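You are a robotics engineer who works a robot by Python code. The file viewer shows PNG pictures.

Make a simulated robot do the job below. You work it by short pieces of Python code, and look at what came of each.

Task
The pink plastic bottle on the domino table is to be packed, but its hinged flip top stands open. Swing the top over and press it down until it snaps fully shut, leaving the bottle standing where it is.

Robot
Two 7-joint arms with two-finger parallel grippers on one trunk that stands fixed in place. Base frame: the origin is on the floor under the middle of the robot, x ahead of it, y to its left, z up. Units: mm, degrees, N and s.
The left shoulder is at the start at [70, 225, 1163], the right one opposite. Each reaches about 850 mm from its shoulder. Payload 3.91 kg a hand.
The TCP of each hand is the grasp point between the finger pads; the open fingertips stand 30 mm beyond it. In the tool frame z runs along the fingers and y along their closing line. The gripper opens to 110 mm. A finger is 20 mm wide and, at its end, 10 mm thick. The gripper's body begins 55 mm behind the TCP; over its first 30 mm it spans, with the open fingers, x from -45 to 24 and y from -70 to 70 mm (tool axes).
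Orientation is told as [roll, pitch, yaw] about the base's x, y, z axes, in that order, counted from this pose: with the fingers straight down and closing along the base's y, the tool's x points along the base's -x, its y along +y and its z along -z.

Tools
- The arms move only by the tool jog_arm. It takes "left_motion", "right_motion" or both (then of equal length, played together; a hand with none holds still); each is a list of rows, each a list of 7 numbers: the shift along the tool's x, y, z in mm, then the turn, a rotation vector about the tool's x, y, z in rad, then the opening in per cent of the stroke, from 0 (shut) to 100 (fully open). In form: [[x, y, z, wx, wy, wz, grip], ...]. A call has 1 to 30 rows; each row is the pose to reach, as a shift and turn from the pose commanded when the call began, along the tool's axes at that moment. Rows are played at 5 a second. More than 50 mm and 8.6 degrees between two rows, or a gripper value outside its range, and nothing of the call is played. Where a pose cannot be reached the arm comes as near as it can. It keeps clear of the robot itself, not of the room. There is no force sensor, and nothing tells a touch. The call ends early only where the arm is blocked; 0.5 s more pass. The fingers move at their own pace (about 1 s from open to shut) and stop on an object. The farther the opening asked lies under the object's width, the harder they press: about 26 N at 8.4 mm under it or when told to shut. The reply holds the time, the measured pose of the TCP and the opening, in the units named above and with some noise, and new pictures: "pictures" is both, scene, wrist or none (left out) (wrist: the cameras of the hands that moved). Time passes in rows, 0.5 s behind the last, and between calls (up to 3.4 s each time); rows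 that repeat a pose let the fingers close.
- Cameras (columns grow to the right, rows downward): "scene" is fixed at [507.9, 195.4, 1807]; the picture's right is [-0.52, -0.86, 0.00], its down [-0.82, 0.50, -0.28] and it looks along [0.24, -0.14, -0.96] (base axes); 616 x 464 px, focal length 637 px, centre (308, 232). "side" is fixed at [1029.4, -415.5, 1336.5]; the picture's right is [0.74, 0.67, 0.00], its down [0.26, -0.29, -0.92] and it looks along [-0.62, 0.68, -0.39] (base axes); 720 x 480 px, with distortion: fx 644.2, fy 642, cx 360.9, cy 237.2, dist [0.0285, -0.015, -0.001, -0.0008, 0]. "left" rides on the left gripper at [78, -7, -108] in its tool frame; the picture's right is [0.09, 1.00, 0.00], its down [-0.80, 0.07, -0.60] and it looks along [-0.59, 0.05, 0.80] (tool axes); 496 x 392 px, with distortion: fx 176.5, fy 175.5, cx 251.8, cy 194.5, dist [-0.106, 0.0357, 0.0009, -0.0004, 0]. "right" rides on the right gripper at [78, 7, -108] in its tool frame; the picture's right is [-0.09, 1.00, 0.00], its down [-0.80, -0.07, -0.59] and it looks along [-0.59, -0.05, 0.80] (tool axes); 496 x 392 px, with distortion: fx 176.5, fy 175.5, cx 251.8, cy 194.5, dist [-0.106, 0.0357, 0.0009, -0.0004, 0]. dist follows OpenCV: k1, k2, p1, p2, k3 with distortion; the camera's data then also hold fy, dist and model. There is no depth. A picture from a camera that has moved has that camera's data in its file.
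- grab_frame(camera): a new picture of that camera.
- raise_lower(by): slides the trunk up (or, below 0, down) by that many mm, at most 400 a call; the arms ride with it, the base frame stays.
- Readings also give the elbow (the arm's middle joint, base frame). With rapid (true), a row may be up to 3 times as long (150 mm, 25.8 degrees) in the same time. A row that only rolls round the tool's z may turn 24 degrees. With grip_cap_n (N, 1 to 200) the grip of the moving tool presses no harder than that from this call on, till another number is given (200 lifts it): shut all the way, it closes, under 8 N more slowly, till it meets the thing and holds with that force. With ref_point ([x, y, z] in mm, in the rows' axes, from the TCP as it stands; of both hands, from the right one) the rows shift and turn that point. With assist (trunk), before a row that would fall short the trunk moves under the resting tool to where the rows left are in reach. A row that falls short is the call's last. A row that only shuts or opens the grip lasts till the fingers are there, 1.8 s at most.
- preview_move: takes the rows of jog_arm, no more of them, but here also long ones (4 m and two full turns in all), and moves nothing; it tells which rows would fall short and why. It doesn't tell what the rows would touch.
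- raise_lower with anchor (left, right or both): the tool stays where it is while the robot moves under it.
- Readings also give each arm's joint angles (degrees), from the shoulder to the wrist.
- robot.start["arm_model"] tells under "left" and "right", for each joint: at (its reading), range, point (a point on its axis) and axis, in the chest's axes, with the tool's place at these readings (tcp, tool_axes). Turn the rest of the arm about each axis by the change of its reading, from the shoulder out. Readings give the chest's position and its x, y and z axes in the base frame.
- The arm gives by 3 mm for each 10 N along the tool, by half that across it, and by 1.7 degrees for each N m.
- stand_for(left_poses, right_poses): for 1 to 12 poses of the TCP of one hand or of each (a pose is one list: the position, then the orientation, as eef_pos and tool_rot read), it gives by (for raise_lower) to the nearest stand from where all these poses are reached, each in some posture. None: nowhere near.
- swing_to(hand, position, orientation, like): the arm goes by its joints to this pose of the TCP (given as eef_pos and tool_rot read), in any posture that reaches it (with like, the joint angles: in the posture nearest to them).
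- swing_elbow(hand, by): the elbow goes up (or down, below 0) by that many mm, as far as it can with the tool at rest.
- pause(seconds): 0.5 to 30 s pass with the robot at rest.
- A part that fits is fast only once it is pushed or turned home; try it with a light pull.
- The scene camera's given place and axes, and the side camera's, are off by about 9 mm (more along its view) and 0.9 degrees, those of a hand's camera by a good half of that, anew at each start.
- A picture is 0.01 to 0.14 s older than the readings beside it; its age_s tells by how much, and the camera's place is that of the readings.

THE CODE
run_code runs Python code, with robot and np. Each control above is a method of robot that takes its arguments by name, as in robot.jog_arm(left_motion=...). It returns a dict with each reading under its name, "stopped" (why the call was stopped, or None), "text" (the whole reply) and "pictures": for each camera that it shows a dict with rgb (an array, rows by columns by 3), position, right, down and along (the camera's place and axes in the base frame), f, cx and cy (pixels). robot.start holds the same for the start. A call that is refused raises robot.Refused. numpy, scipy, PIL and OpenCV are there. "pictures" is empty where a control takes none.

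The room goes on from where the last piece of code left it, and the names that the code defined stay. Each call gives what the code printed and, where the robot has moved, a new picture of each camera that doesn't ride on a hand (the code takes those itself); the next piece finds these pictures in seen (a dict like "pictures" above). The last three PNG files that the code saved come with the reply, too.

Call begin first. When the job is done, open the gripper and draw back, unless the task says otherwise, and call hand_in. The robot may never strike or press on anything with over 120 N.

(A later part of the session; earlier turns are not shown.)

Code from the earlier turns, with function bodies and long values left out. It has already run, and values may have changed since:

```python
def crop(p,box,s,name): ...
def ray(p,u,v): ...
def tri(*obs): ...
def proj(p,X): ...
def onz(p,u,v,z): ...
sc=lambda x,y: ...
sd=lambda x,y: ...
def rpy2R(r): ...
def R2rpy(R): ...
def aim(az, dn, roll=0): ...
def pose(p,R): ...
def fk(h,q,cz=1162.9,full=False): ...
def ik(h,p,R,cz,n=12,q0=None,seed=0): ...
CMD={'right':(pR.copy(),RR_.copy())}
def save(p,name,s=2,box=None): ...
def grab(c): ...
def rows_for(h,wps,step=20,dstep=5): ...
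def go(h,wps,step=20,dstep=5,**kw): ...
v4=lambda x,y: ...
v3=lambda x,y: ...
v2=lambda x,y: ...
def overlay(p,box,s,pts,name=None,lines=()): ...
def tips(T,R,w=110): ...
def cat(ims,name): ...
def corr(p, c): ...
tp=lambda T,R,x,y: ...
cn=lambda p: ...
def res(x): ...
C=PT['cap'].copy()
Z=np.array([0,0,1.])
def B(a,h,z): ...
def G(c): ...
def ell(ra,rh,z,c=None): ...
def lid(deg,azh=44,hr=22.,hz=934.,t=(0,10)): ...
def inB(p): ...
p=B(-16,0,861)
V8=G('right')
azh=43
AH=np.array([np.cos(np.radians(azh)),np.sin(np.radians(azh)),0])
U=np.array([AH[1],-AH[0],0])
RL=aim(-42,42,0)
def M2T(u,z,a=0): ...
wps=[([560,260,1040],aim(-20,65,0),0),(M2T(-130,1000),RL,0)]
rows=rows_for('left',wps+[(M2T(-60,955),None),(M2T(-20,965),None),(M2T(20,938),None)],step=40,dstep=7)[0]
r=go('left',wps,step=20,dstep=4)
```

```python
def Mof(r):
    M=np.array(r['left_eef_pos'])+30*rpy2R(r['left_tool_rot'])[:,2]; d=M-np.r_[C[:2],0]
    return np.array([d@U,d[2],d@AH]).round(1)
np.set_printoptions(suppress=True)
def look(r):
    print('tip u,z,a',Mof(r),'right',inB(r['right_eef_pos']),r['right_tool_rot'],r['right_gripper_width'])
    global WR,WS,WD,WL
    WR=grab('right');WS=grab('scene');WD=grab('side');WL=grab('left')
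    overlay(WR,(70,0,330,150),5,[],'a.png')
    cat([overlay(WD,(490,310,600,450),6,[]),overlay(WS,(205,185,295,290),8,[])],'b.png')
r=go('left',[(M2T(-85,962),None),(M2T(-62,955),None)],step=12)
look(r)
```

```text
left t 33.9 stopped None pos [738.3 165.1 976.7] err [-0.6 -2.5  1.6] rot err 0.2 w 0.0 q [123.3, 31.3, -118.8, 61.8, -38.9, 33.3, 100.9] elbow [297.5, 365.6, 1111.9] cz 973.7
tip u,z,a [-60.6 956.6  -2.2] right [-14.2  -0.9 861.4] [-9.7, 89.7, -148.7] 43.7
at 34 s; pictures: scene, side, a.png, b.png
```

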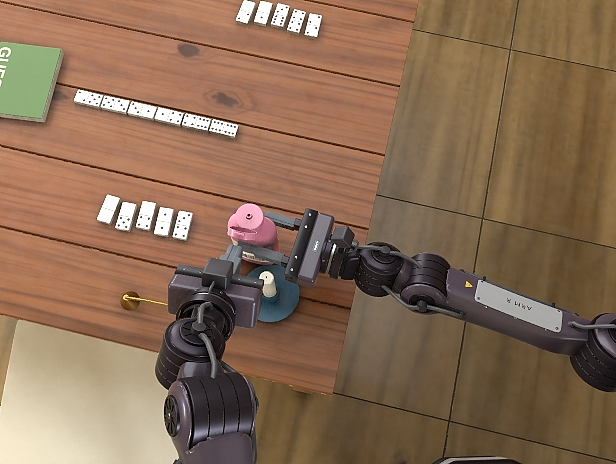

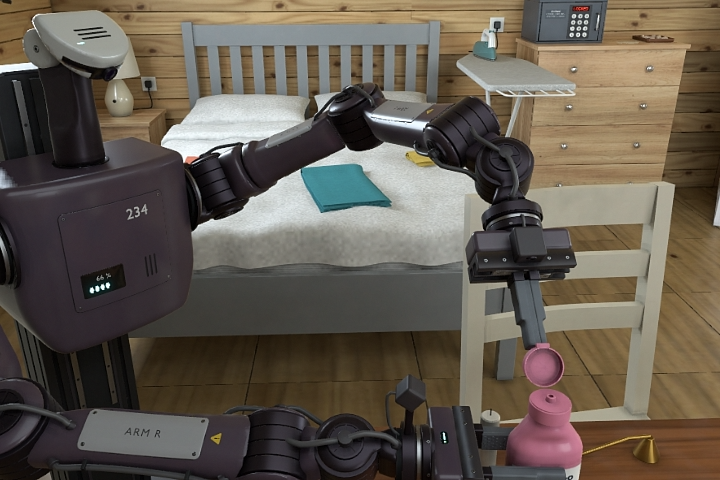

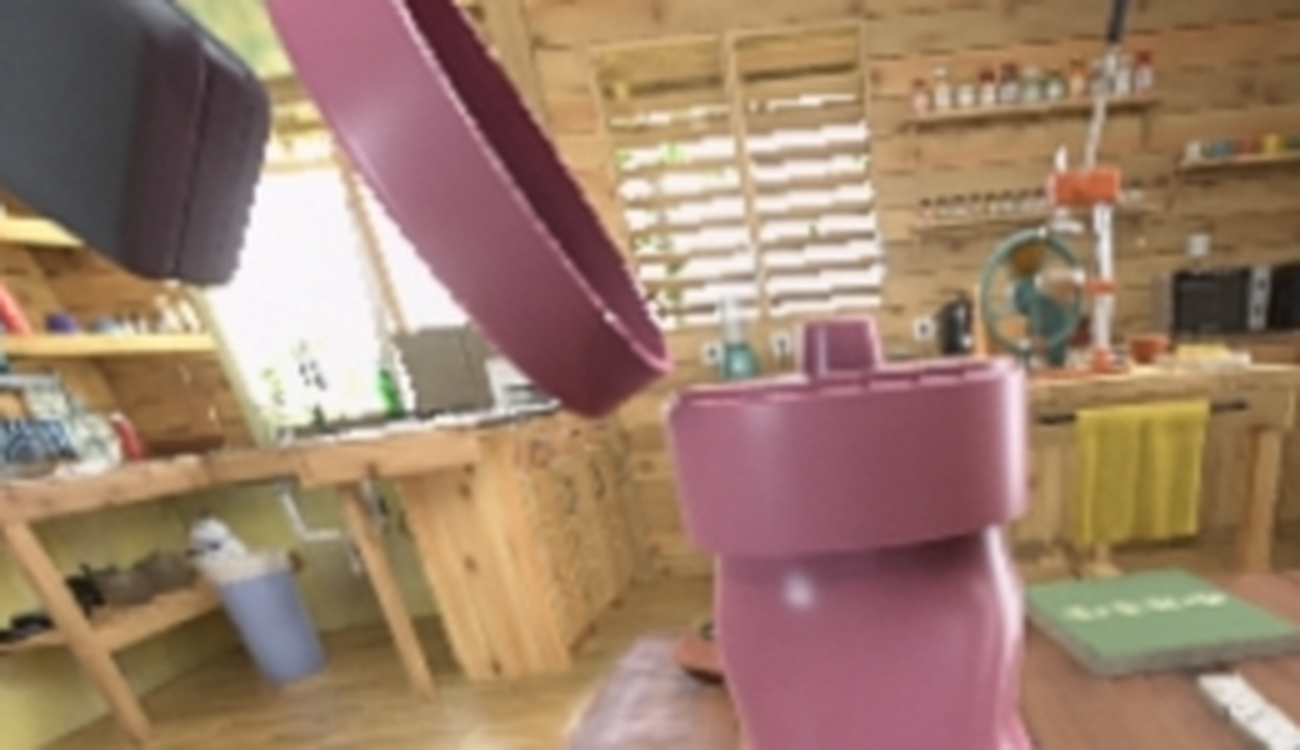

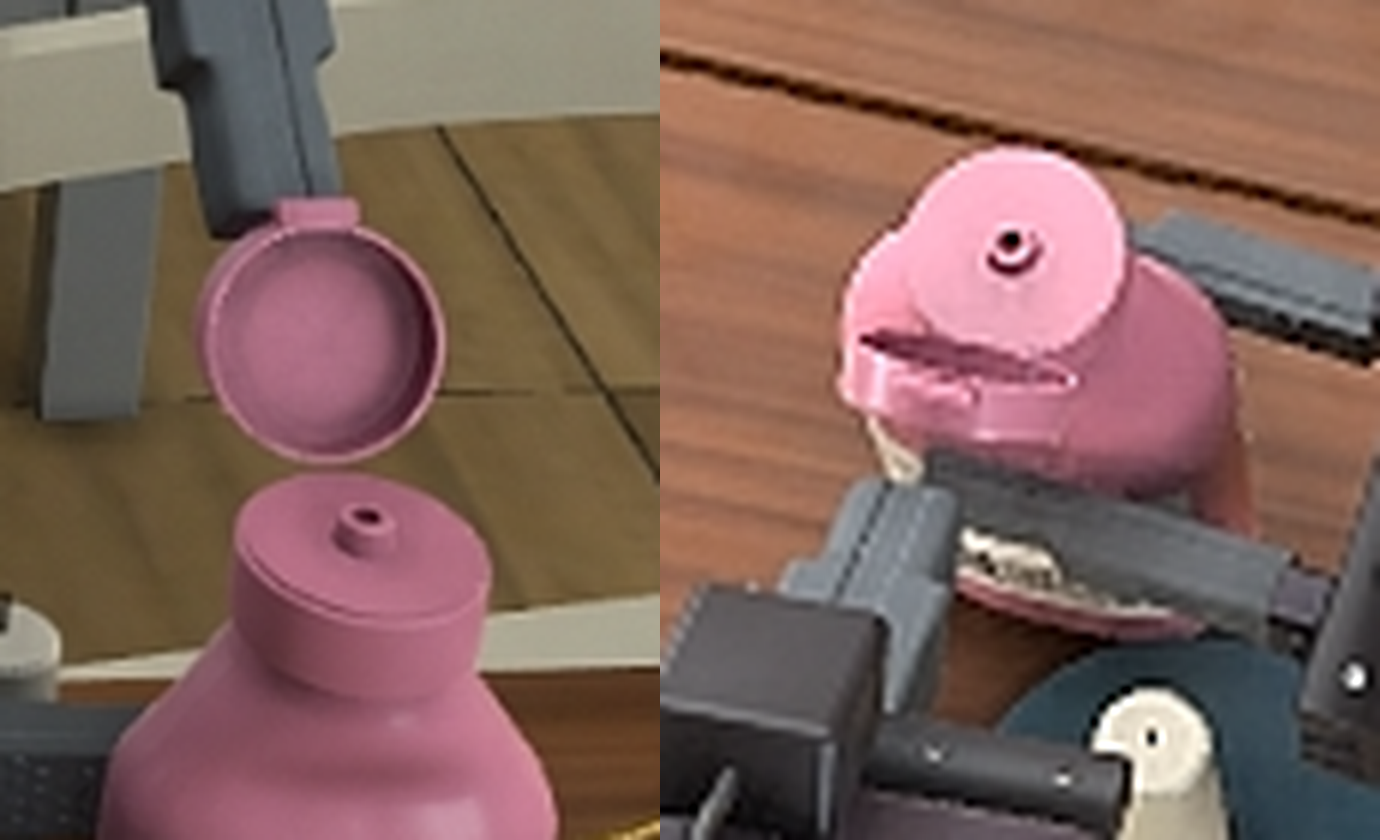

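```python
r=go('left',[(M2T(-52,955,1.5),None),(M2T(-39,962,1.5),None),(M2T(-22,964,1.5),None)],step=3)
look(r)
```

```text
left t 37.9 stopped None pos [765.6 136.8 985.2] err [-1.7 -2.5  1.1] rot err 0.2 w 0.0 q [120.4, 22.3, -118.8, 49.9, -38.9, 37.1, 101.0] elbow [319.8, 324.2, 1108.2] cz 973.7
tip u,z,a [-21.3 965.1  -1.6] right [-14.4  -0.9 861.4] [-11.6, 89.7, -150.6] 44.0
at 38 s; pictures: scene, side, a.png, b.png
```

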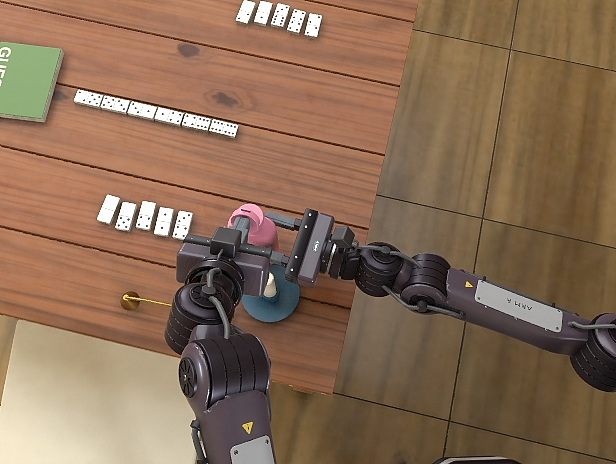

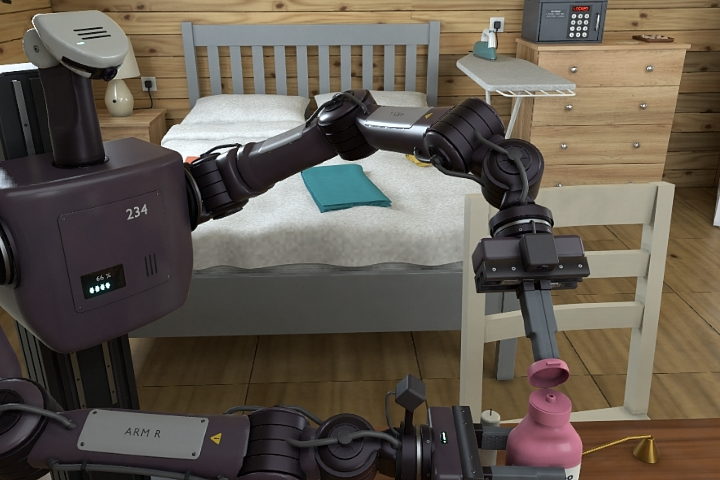

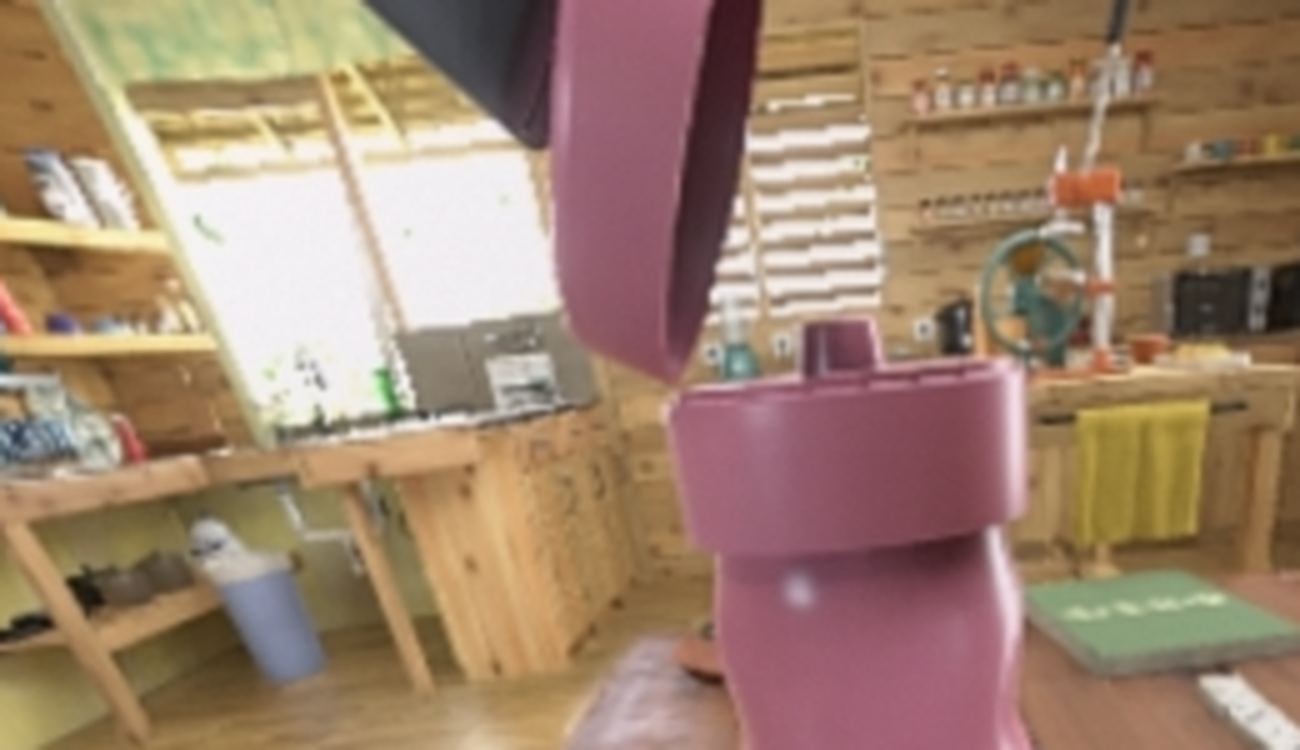

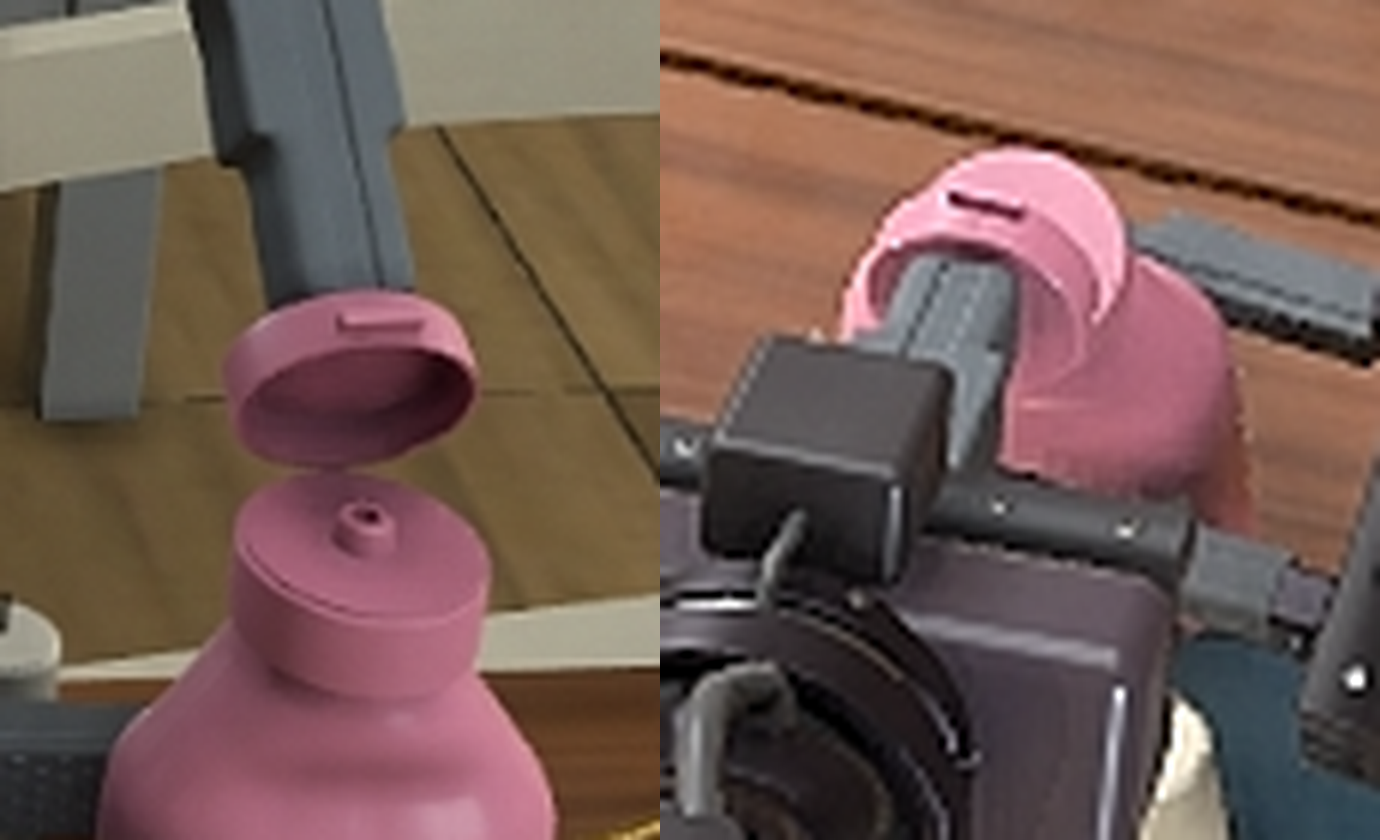

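```python
r=go('left',[(M2T(-9,961,2),None),(M2T(3,959,2),None),(M2T(9,957,2),None)],step=2.5)
look(r)
```

```text
left t 41.2 stopped None pos [788.  115.4 978.1] err [-0.8 -1.6  1. ] rot err 0.3 w 0.0 q [116.8, 14.7, -120.1, 38.9, -37.6, 40.5, 101.3] elbow [338.3, 284.1, 1096.1] cz 972.3
tip u,z,a [  9.6 958.    0.2] right [-14.4  -1.  861.4] [-14.8, 89.6, -153.7] 44.0
at 41 s; pictures: scene, side, a.png, b.png
```

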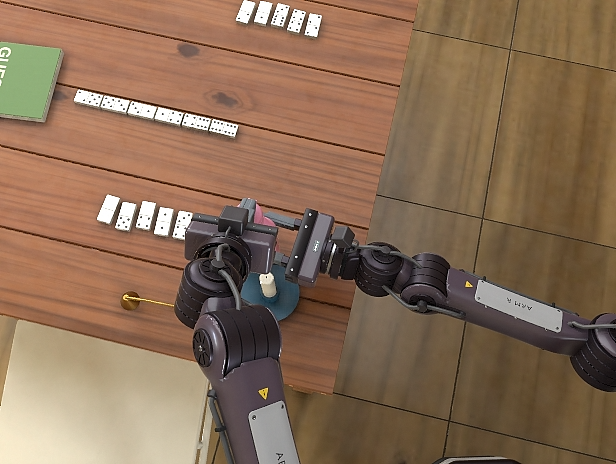

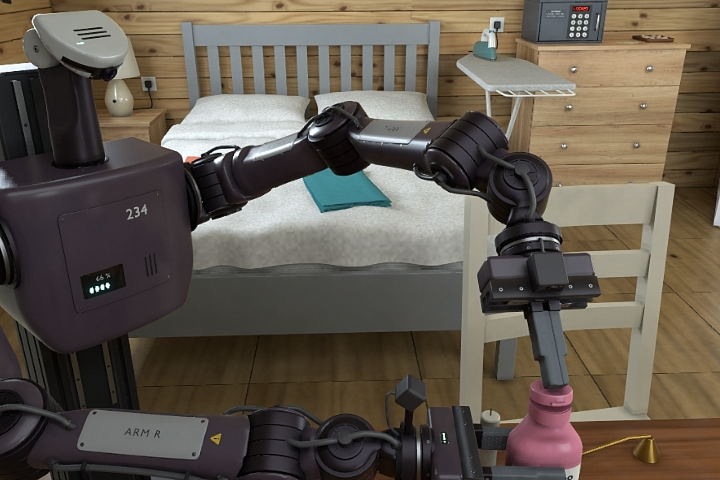

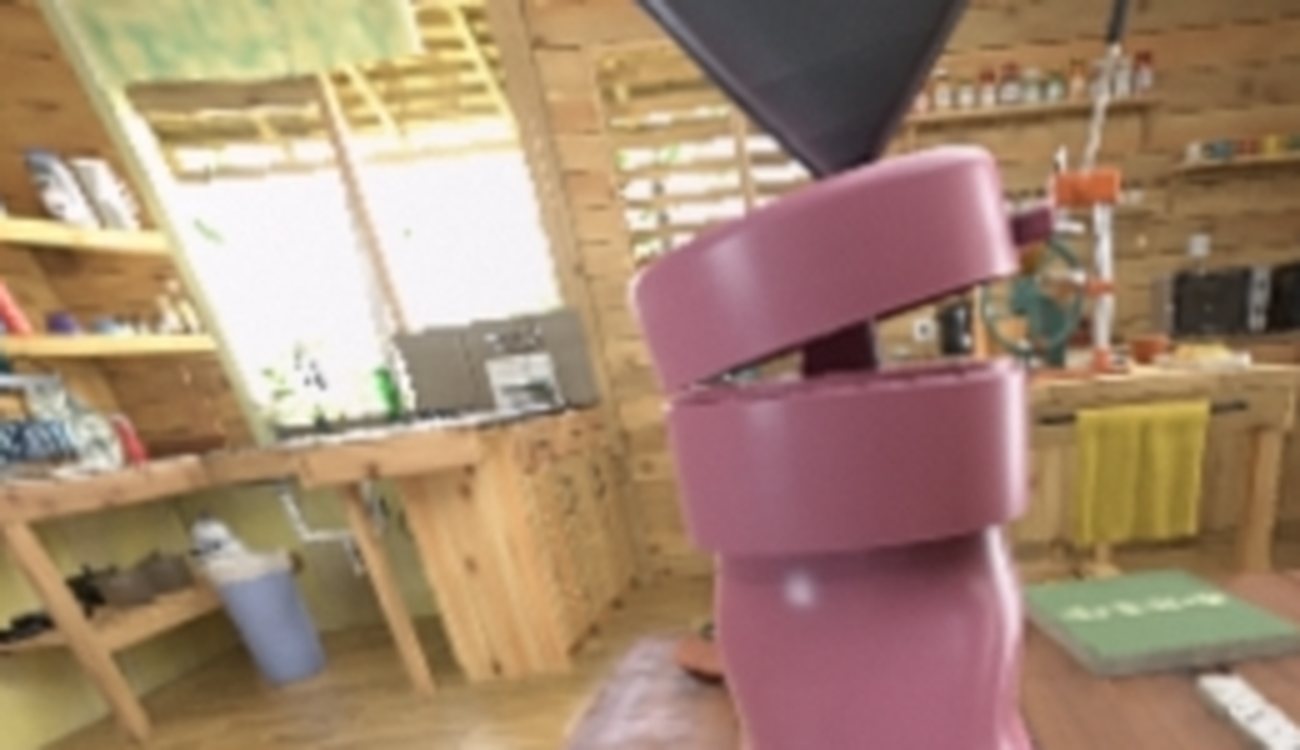

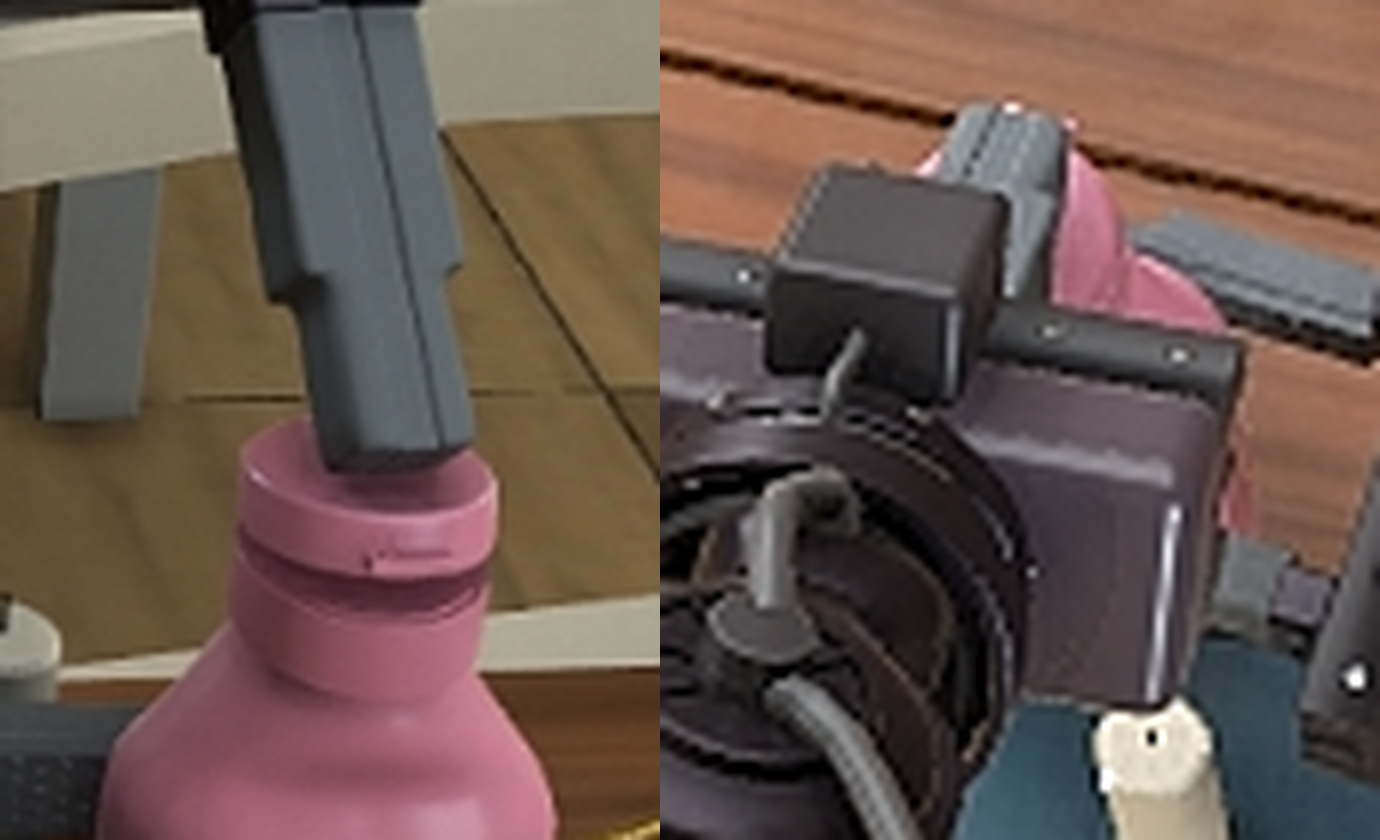

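```python
r=go('left',[(M2T(15,957,2),None),(M2T(15.5,953,2),None)],step=2)
print(Mof(r)); ims=[overlay(grab('right'),(180,20,300,120),5,[])]
for u,z in ((16,951),(16.5,949)):
    r=go('left',[(M2T(u,z,2),None)]*2,step=1)
    print(Mof(r),inB(r['right_eef_pos'])); ims.append(overlay(grab('right'),(180,20,300,120),5,[]))
look(r); cat(ims,'a.png')
```

```text
left t 43.4 stopped None pos [792.2 110.8 973.9] err [-1.  -1.4  0.8] rot err 0.3 w 0.0 q [116.0, 13.7, -120.1, 37.6, -37.3, 40.5, 101.3] elbow [341.3, 279.3, 1090.7] cz 972.3
[ 15.8 953.8   0.1]
left t 44.5 stopped None pos [791.2 111.1 973.1] err [-2.4 -0.8  2. ] rot err 0.0 w 0.0 q [115.9, 14.0, -119.9, 38.1, -37.3, 40.1, 101.2] elbow [340.6, 281.4, 1091.9] cz 972.3
[ 15.  953.   -0.3] [-14.4  -0.8 861.2]
left t 45.3 stopped None pos [793.8 111.  972. ] err [-0.1 -0.5  2.9] rot err 0.3 w 0.0 q [115.6, 13.5, -120.0, 37.2, -37.0, 40.5, 101.2] elbow [342.2, 281.3, 1088.6] cz 972.4
[ 16.9 952.    1.5] [-14.6  -1.1 861. ]
tip u,z,a [ 16.9 952.    1.5] right [-14.6  -1.1 861. ] [-19.1, 89.7, -158.1] 44.0
at 45 s; pictures: scene, side, b.png, a.png
```

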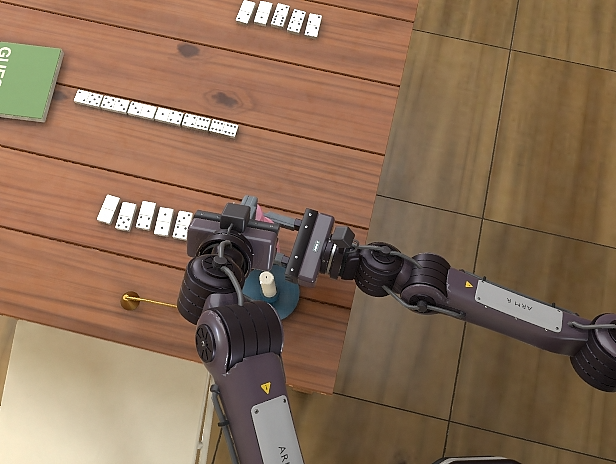

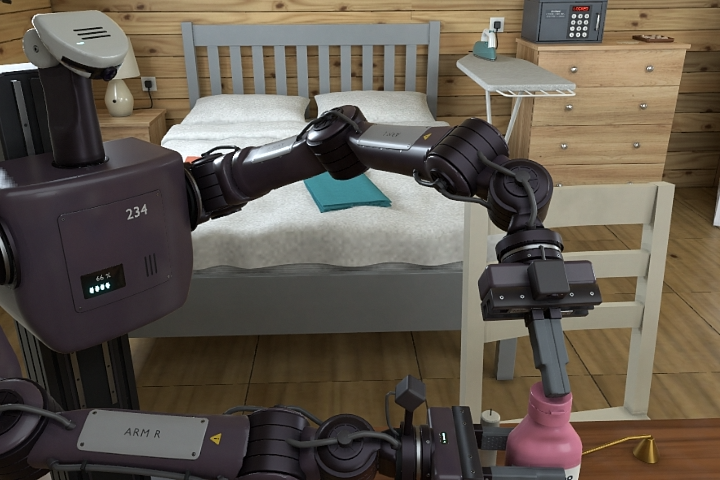

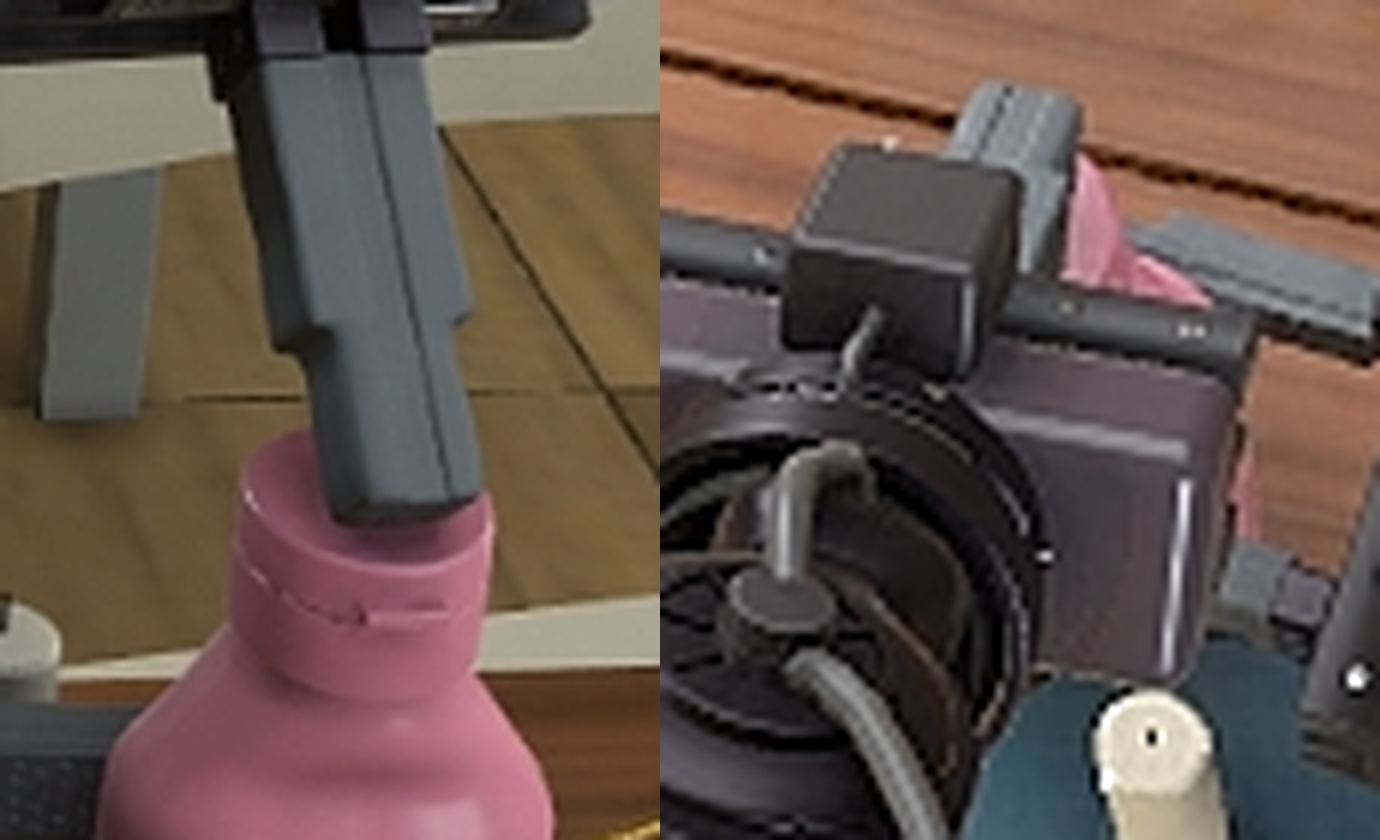

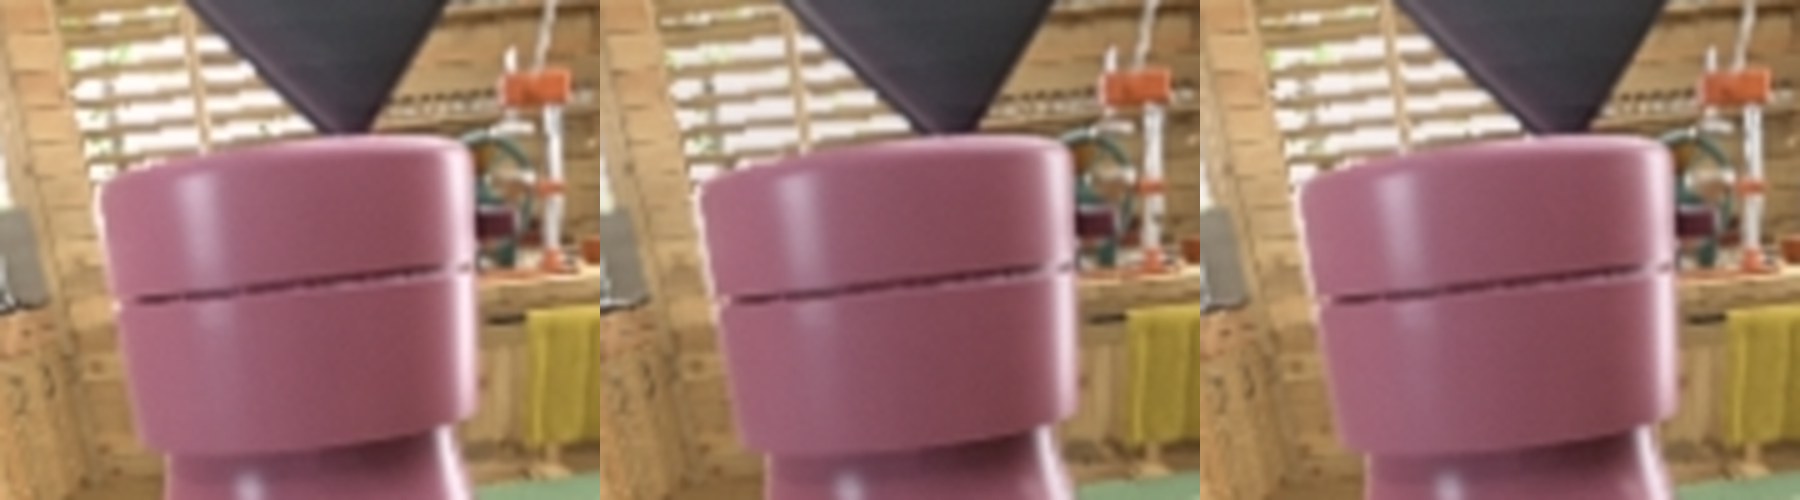

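```python
seq=[WR]
for u,z in ((17,947),(17.7,945),(18.3,943)):
    r=go('left',[(M2T(u,z,2),None)]*2,step=1)
    print(Mof(r),inB(r['right_eef_pos'])); seq.append(grab('right'))
look(r); cat([overlay(p,(200,35,290,115),5,[]) for p in seq],'a.png')
```

```text
left t 46.2 stopped None pos [793.3 110.7 971.8] err [-0.9 -0.4  4.7] rot err 0.4 w 0.0 q [115.6, 13.9, -119.7, 37.9, -36.9, 39.8, 101.2] elbow [342.6, 280.7, 1092.7] cz 972.4
[ 16.8 951.9   1. ] [-14.6  -0.9 861. ]
left t 47.1 stopped None pos [793.1 109.8 971.9] err [-1.6 -0.8  6.8] rot err 0.6 w 0.0 q [115.4, 13.7, -119.7, 37.4, -36.7, 40.0, 101.0] elbow [340.7, 280.6, 1090.1] cz 970.5
[ 17.4 952.1   0.2] [-14.7  -1.  861. ]
left t 48.0 stopped None pos [793.7 110.  971.6] err [-1.4 -0.2  8.5] rot err 0.7 w 0.0 q [115.2, 13.7, -119.5, 37.3, -36.5, 39.8, 101.0] elbow [342.1, 279.4, 1090.5] cz 970.5
[ 17.7 951.8   0.9] [-14.7  -1.  861. ]
tip u,z,a [ 17.7 951.8   0.9] right [-14.7  -1.  861. ] [-11.6, 89.6, -150.5] 44.0
at 48 s; pictures: scene, side, b.png, a.png
```

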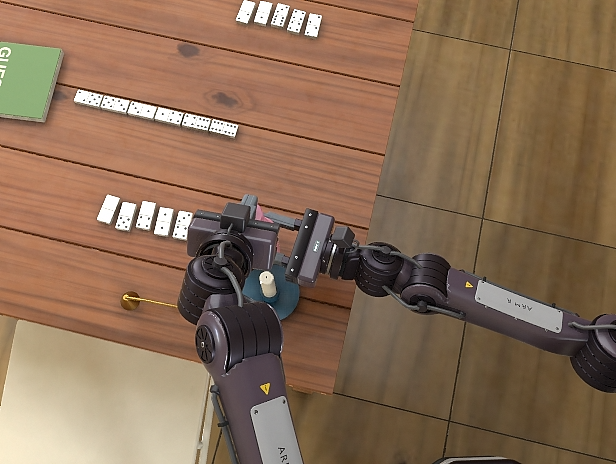

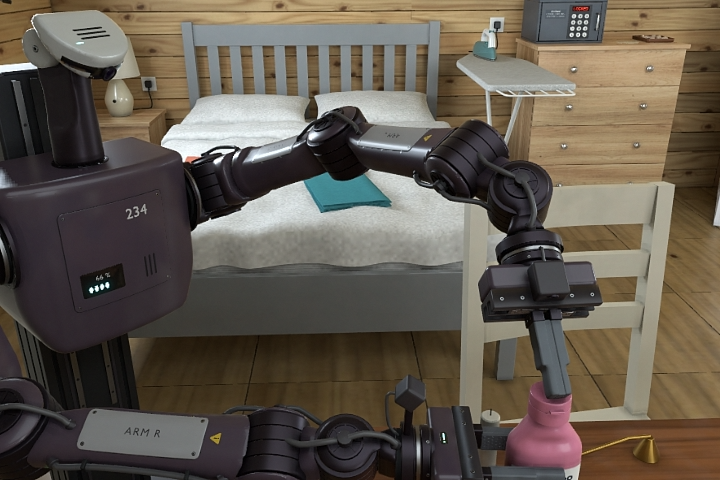

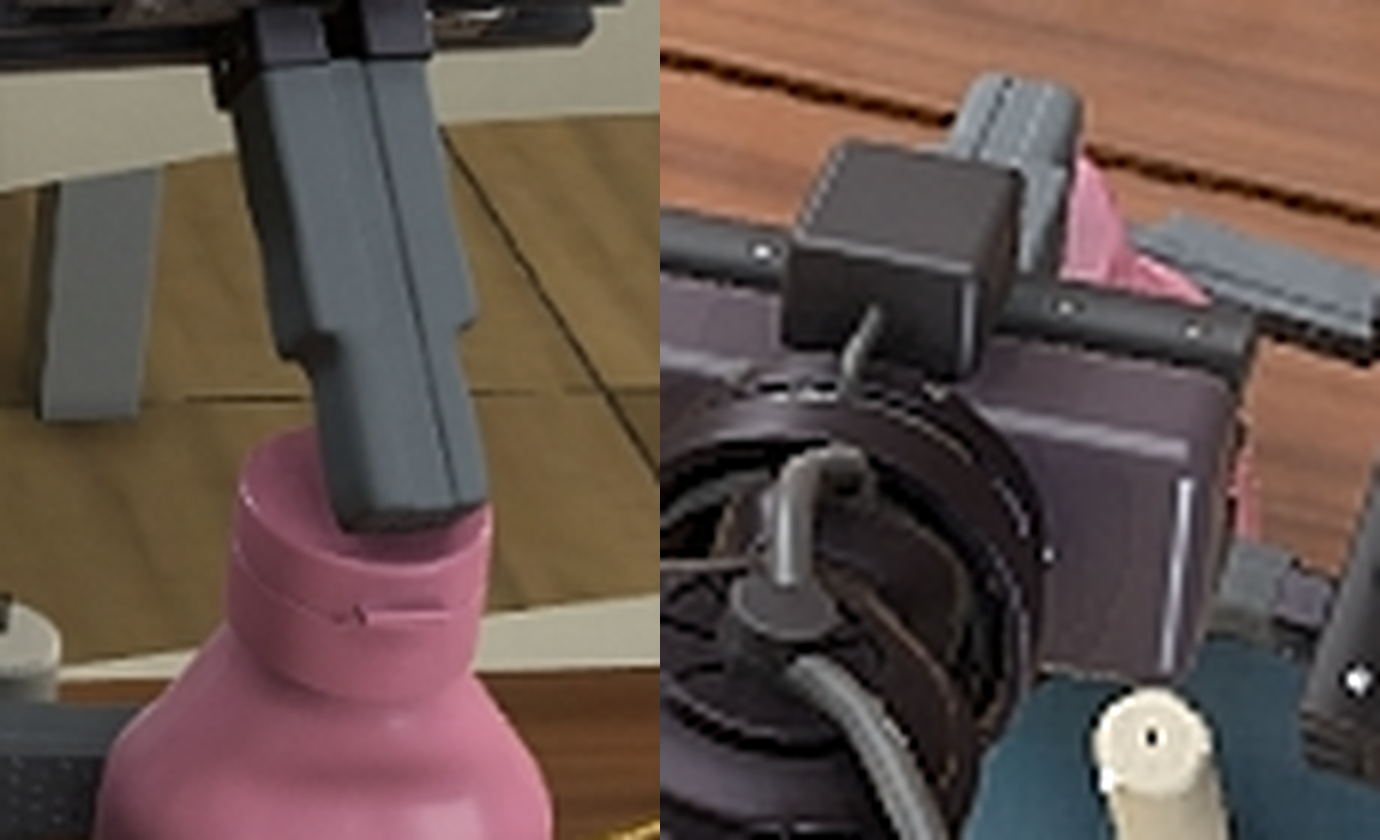

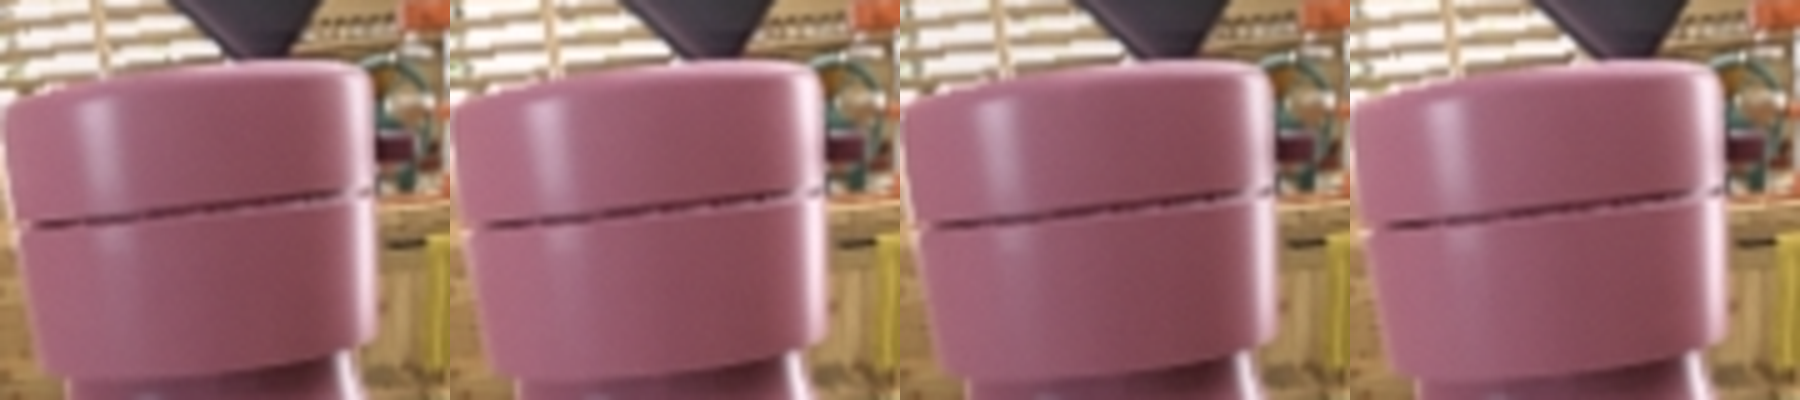

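```python
r=go('left',[(M2T(16,953,2),None),(M2T(12,975,2),None)],step=3)
robot.pause(seconds=2)
look(r)
def avg(c,n=6):
    ps=[grab(c) for _ in range(n)]; q=dict(ps[0]); q['rgb']=np.mean([p['rgb'].astype(float) for p in ps],0); return q
W1=avg('right')
cat([overlay(V8,(195,40,295,115),9,[]),overlay(W1,(195,40,295,115),9,[])],'a.png')
```

```text
left t 50.8 stopped None pos [789.6 112.3 995.8] err [-1.2 -2.5  0.7] rot err 0.2 w 0.0 q [117.5, 12.2, -120.7, 34.6, -39.1, 43.3, 100.7] elbow [337.7, 269.8, 1100.9] cz 972.3
tip u,z,a [ 13.  975.7  -0.7] right [-14.5  -1.2 861.4] [-16.7, 89.7, -155.5] 43.9
at 53 s; pictures: scene, side, b.png, a.png
```

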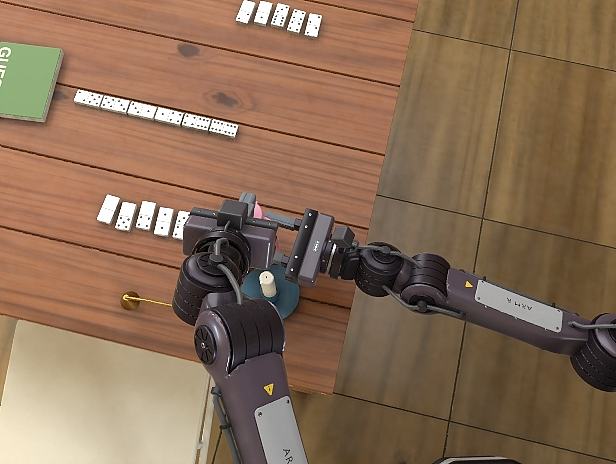

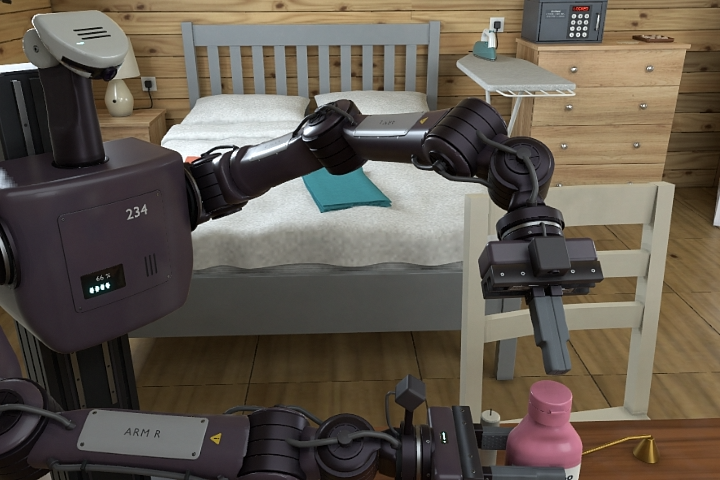

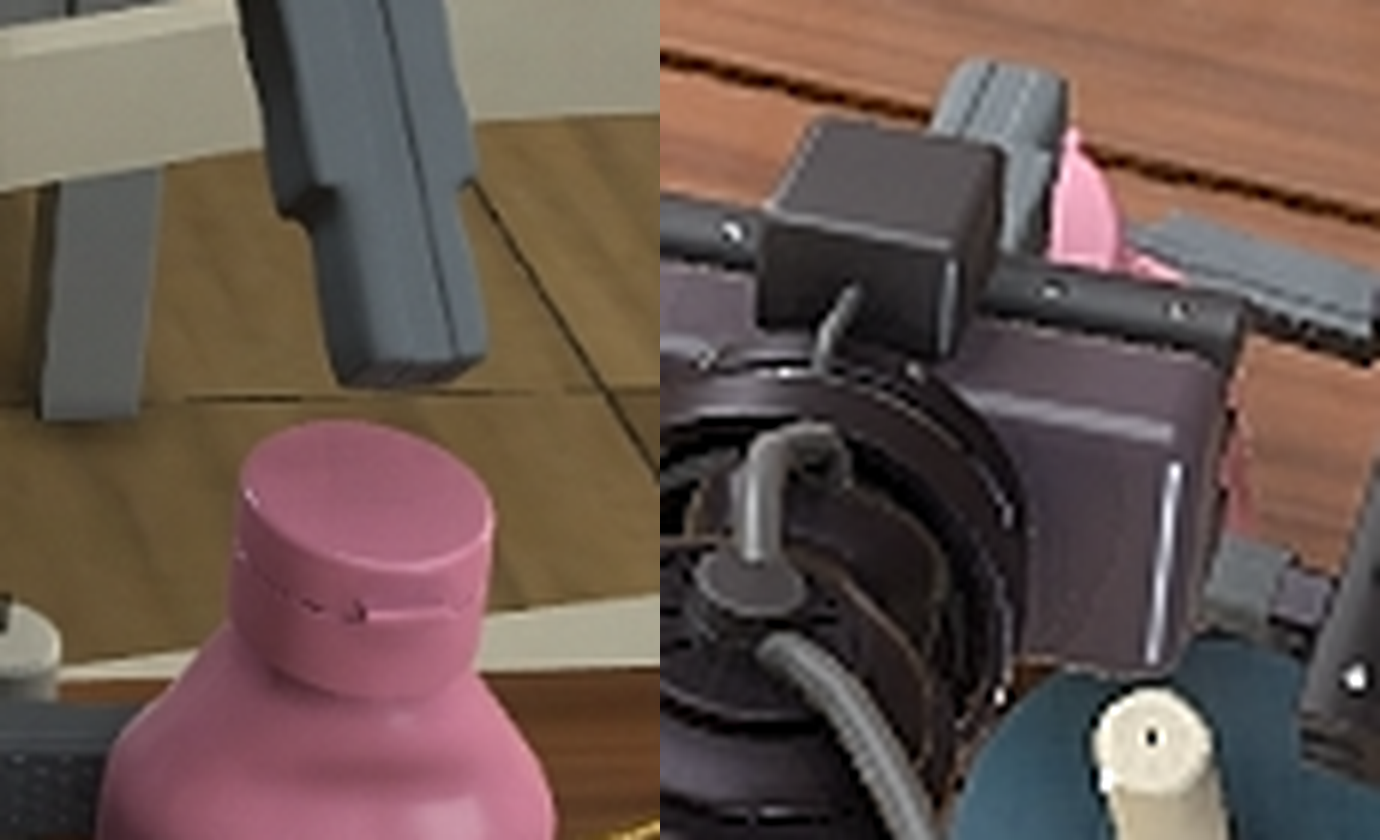

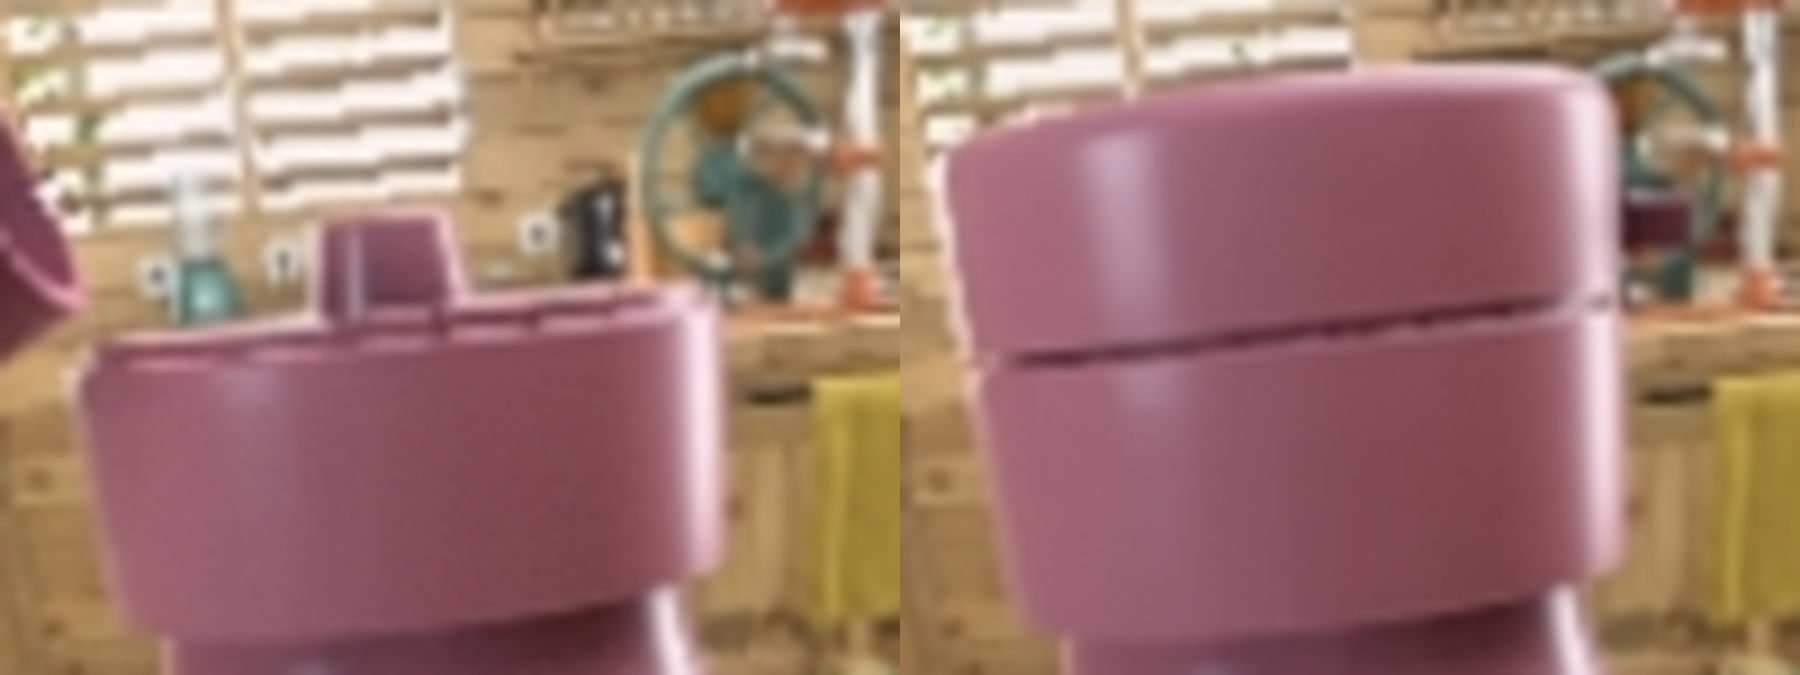

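```python
r=go('left',[(M2T(-20,1020,2),None),(M2T(-150,1060,2),None)],step=15)
p=CMD['right'][0]
r=go('right',[(p,None,44),(p,None,48),(p,None,52),(p,None,56),(p,None,56),(p,None,56)])
save(grab('right'),'a.png')
r=go('right',[(B(-30,-2.5,861),None),(B(-70,-3,862),None)],step=6)
save(grab('right'),'b.png')
save(grab('scene'),'c.png',6,(215,190,365,310))
```

```text
left t 56.6 stopped None pos [ 678.3  232.3 1081.8] err [-2.  -1.   1.7] rot err 0.2 w 0.0 q [137.8, 37.9, -120.6, 63.5, -51.6, 42.6, 94.9] elbow [244.8, 395.7, 1148.1] cz 972.5
right t 58.8 stopped None pos [785.8  96.4 860.5] err [ 0.1 -0.4 -0.5] rot err 0.1 w 61.7 q [68.8, 8.0, -68.7, 52.4, -0.9, 0.5, -117.5] elbow [352.1, -248.9, 868.3] cz 971.2
right t 61.4 stopped None pos [747.3  58.5 862.2] err [ 0.4 -0.6  0.2] rot err 0.2 w 61.7 q [64.6, 19.9, -68.1, 70.6, -0.9, -5.1, -116.7] elbow [334.3, -310.2, 855.0] cz 971.2
at 61 s; pictures: scene, side, a.png, b.png, c.png
```

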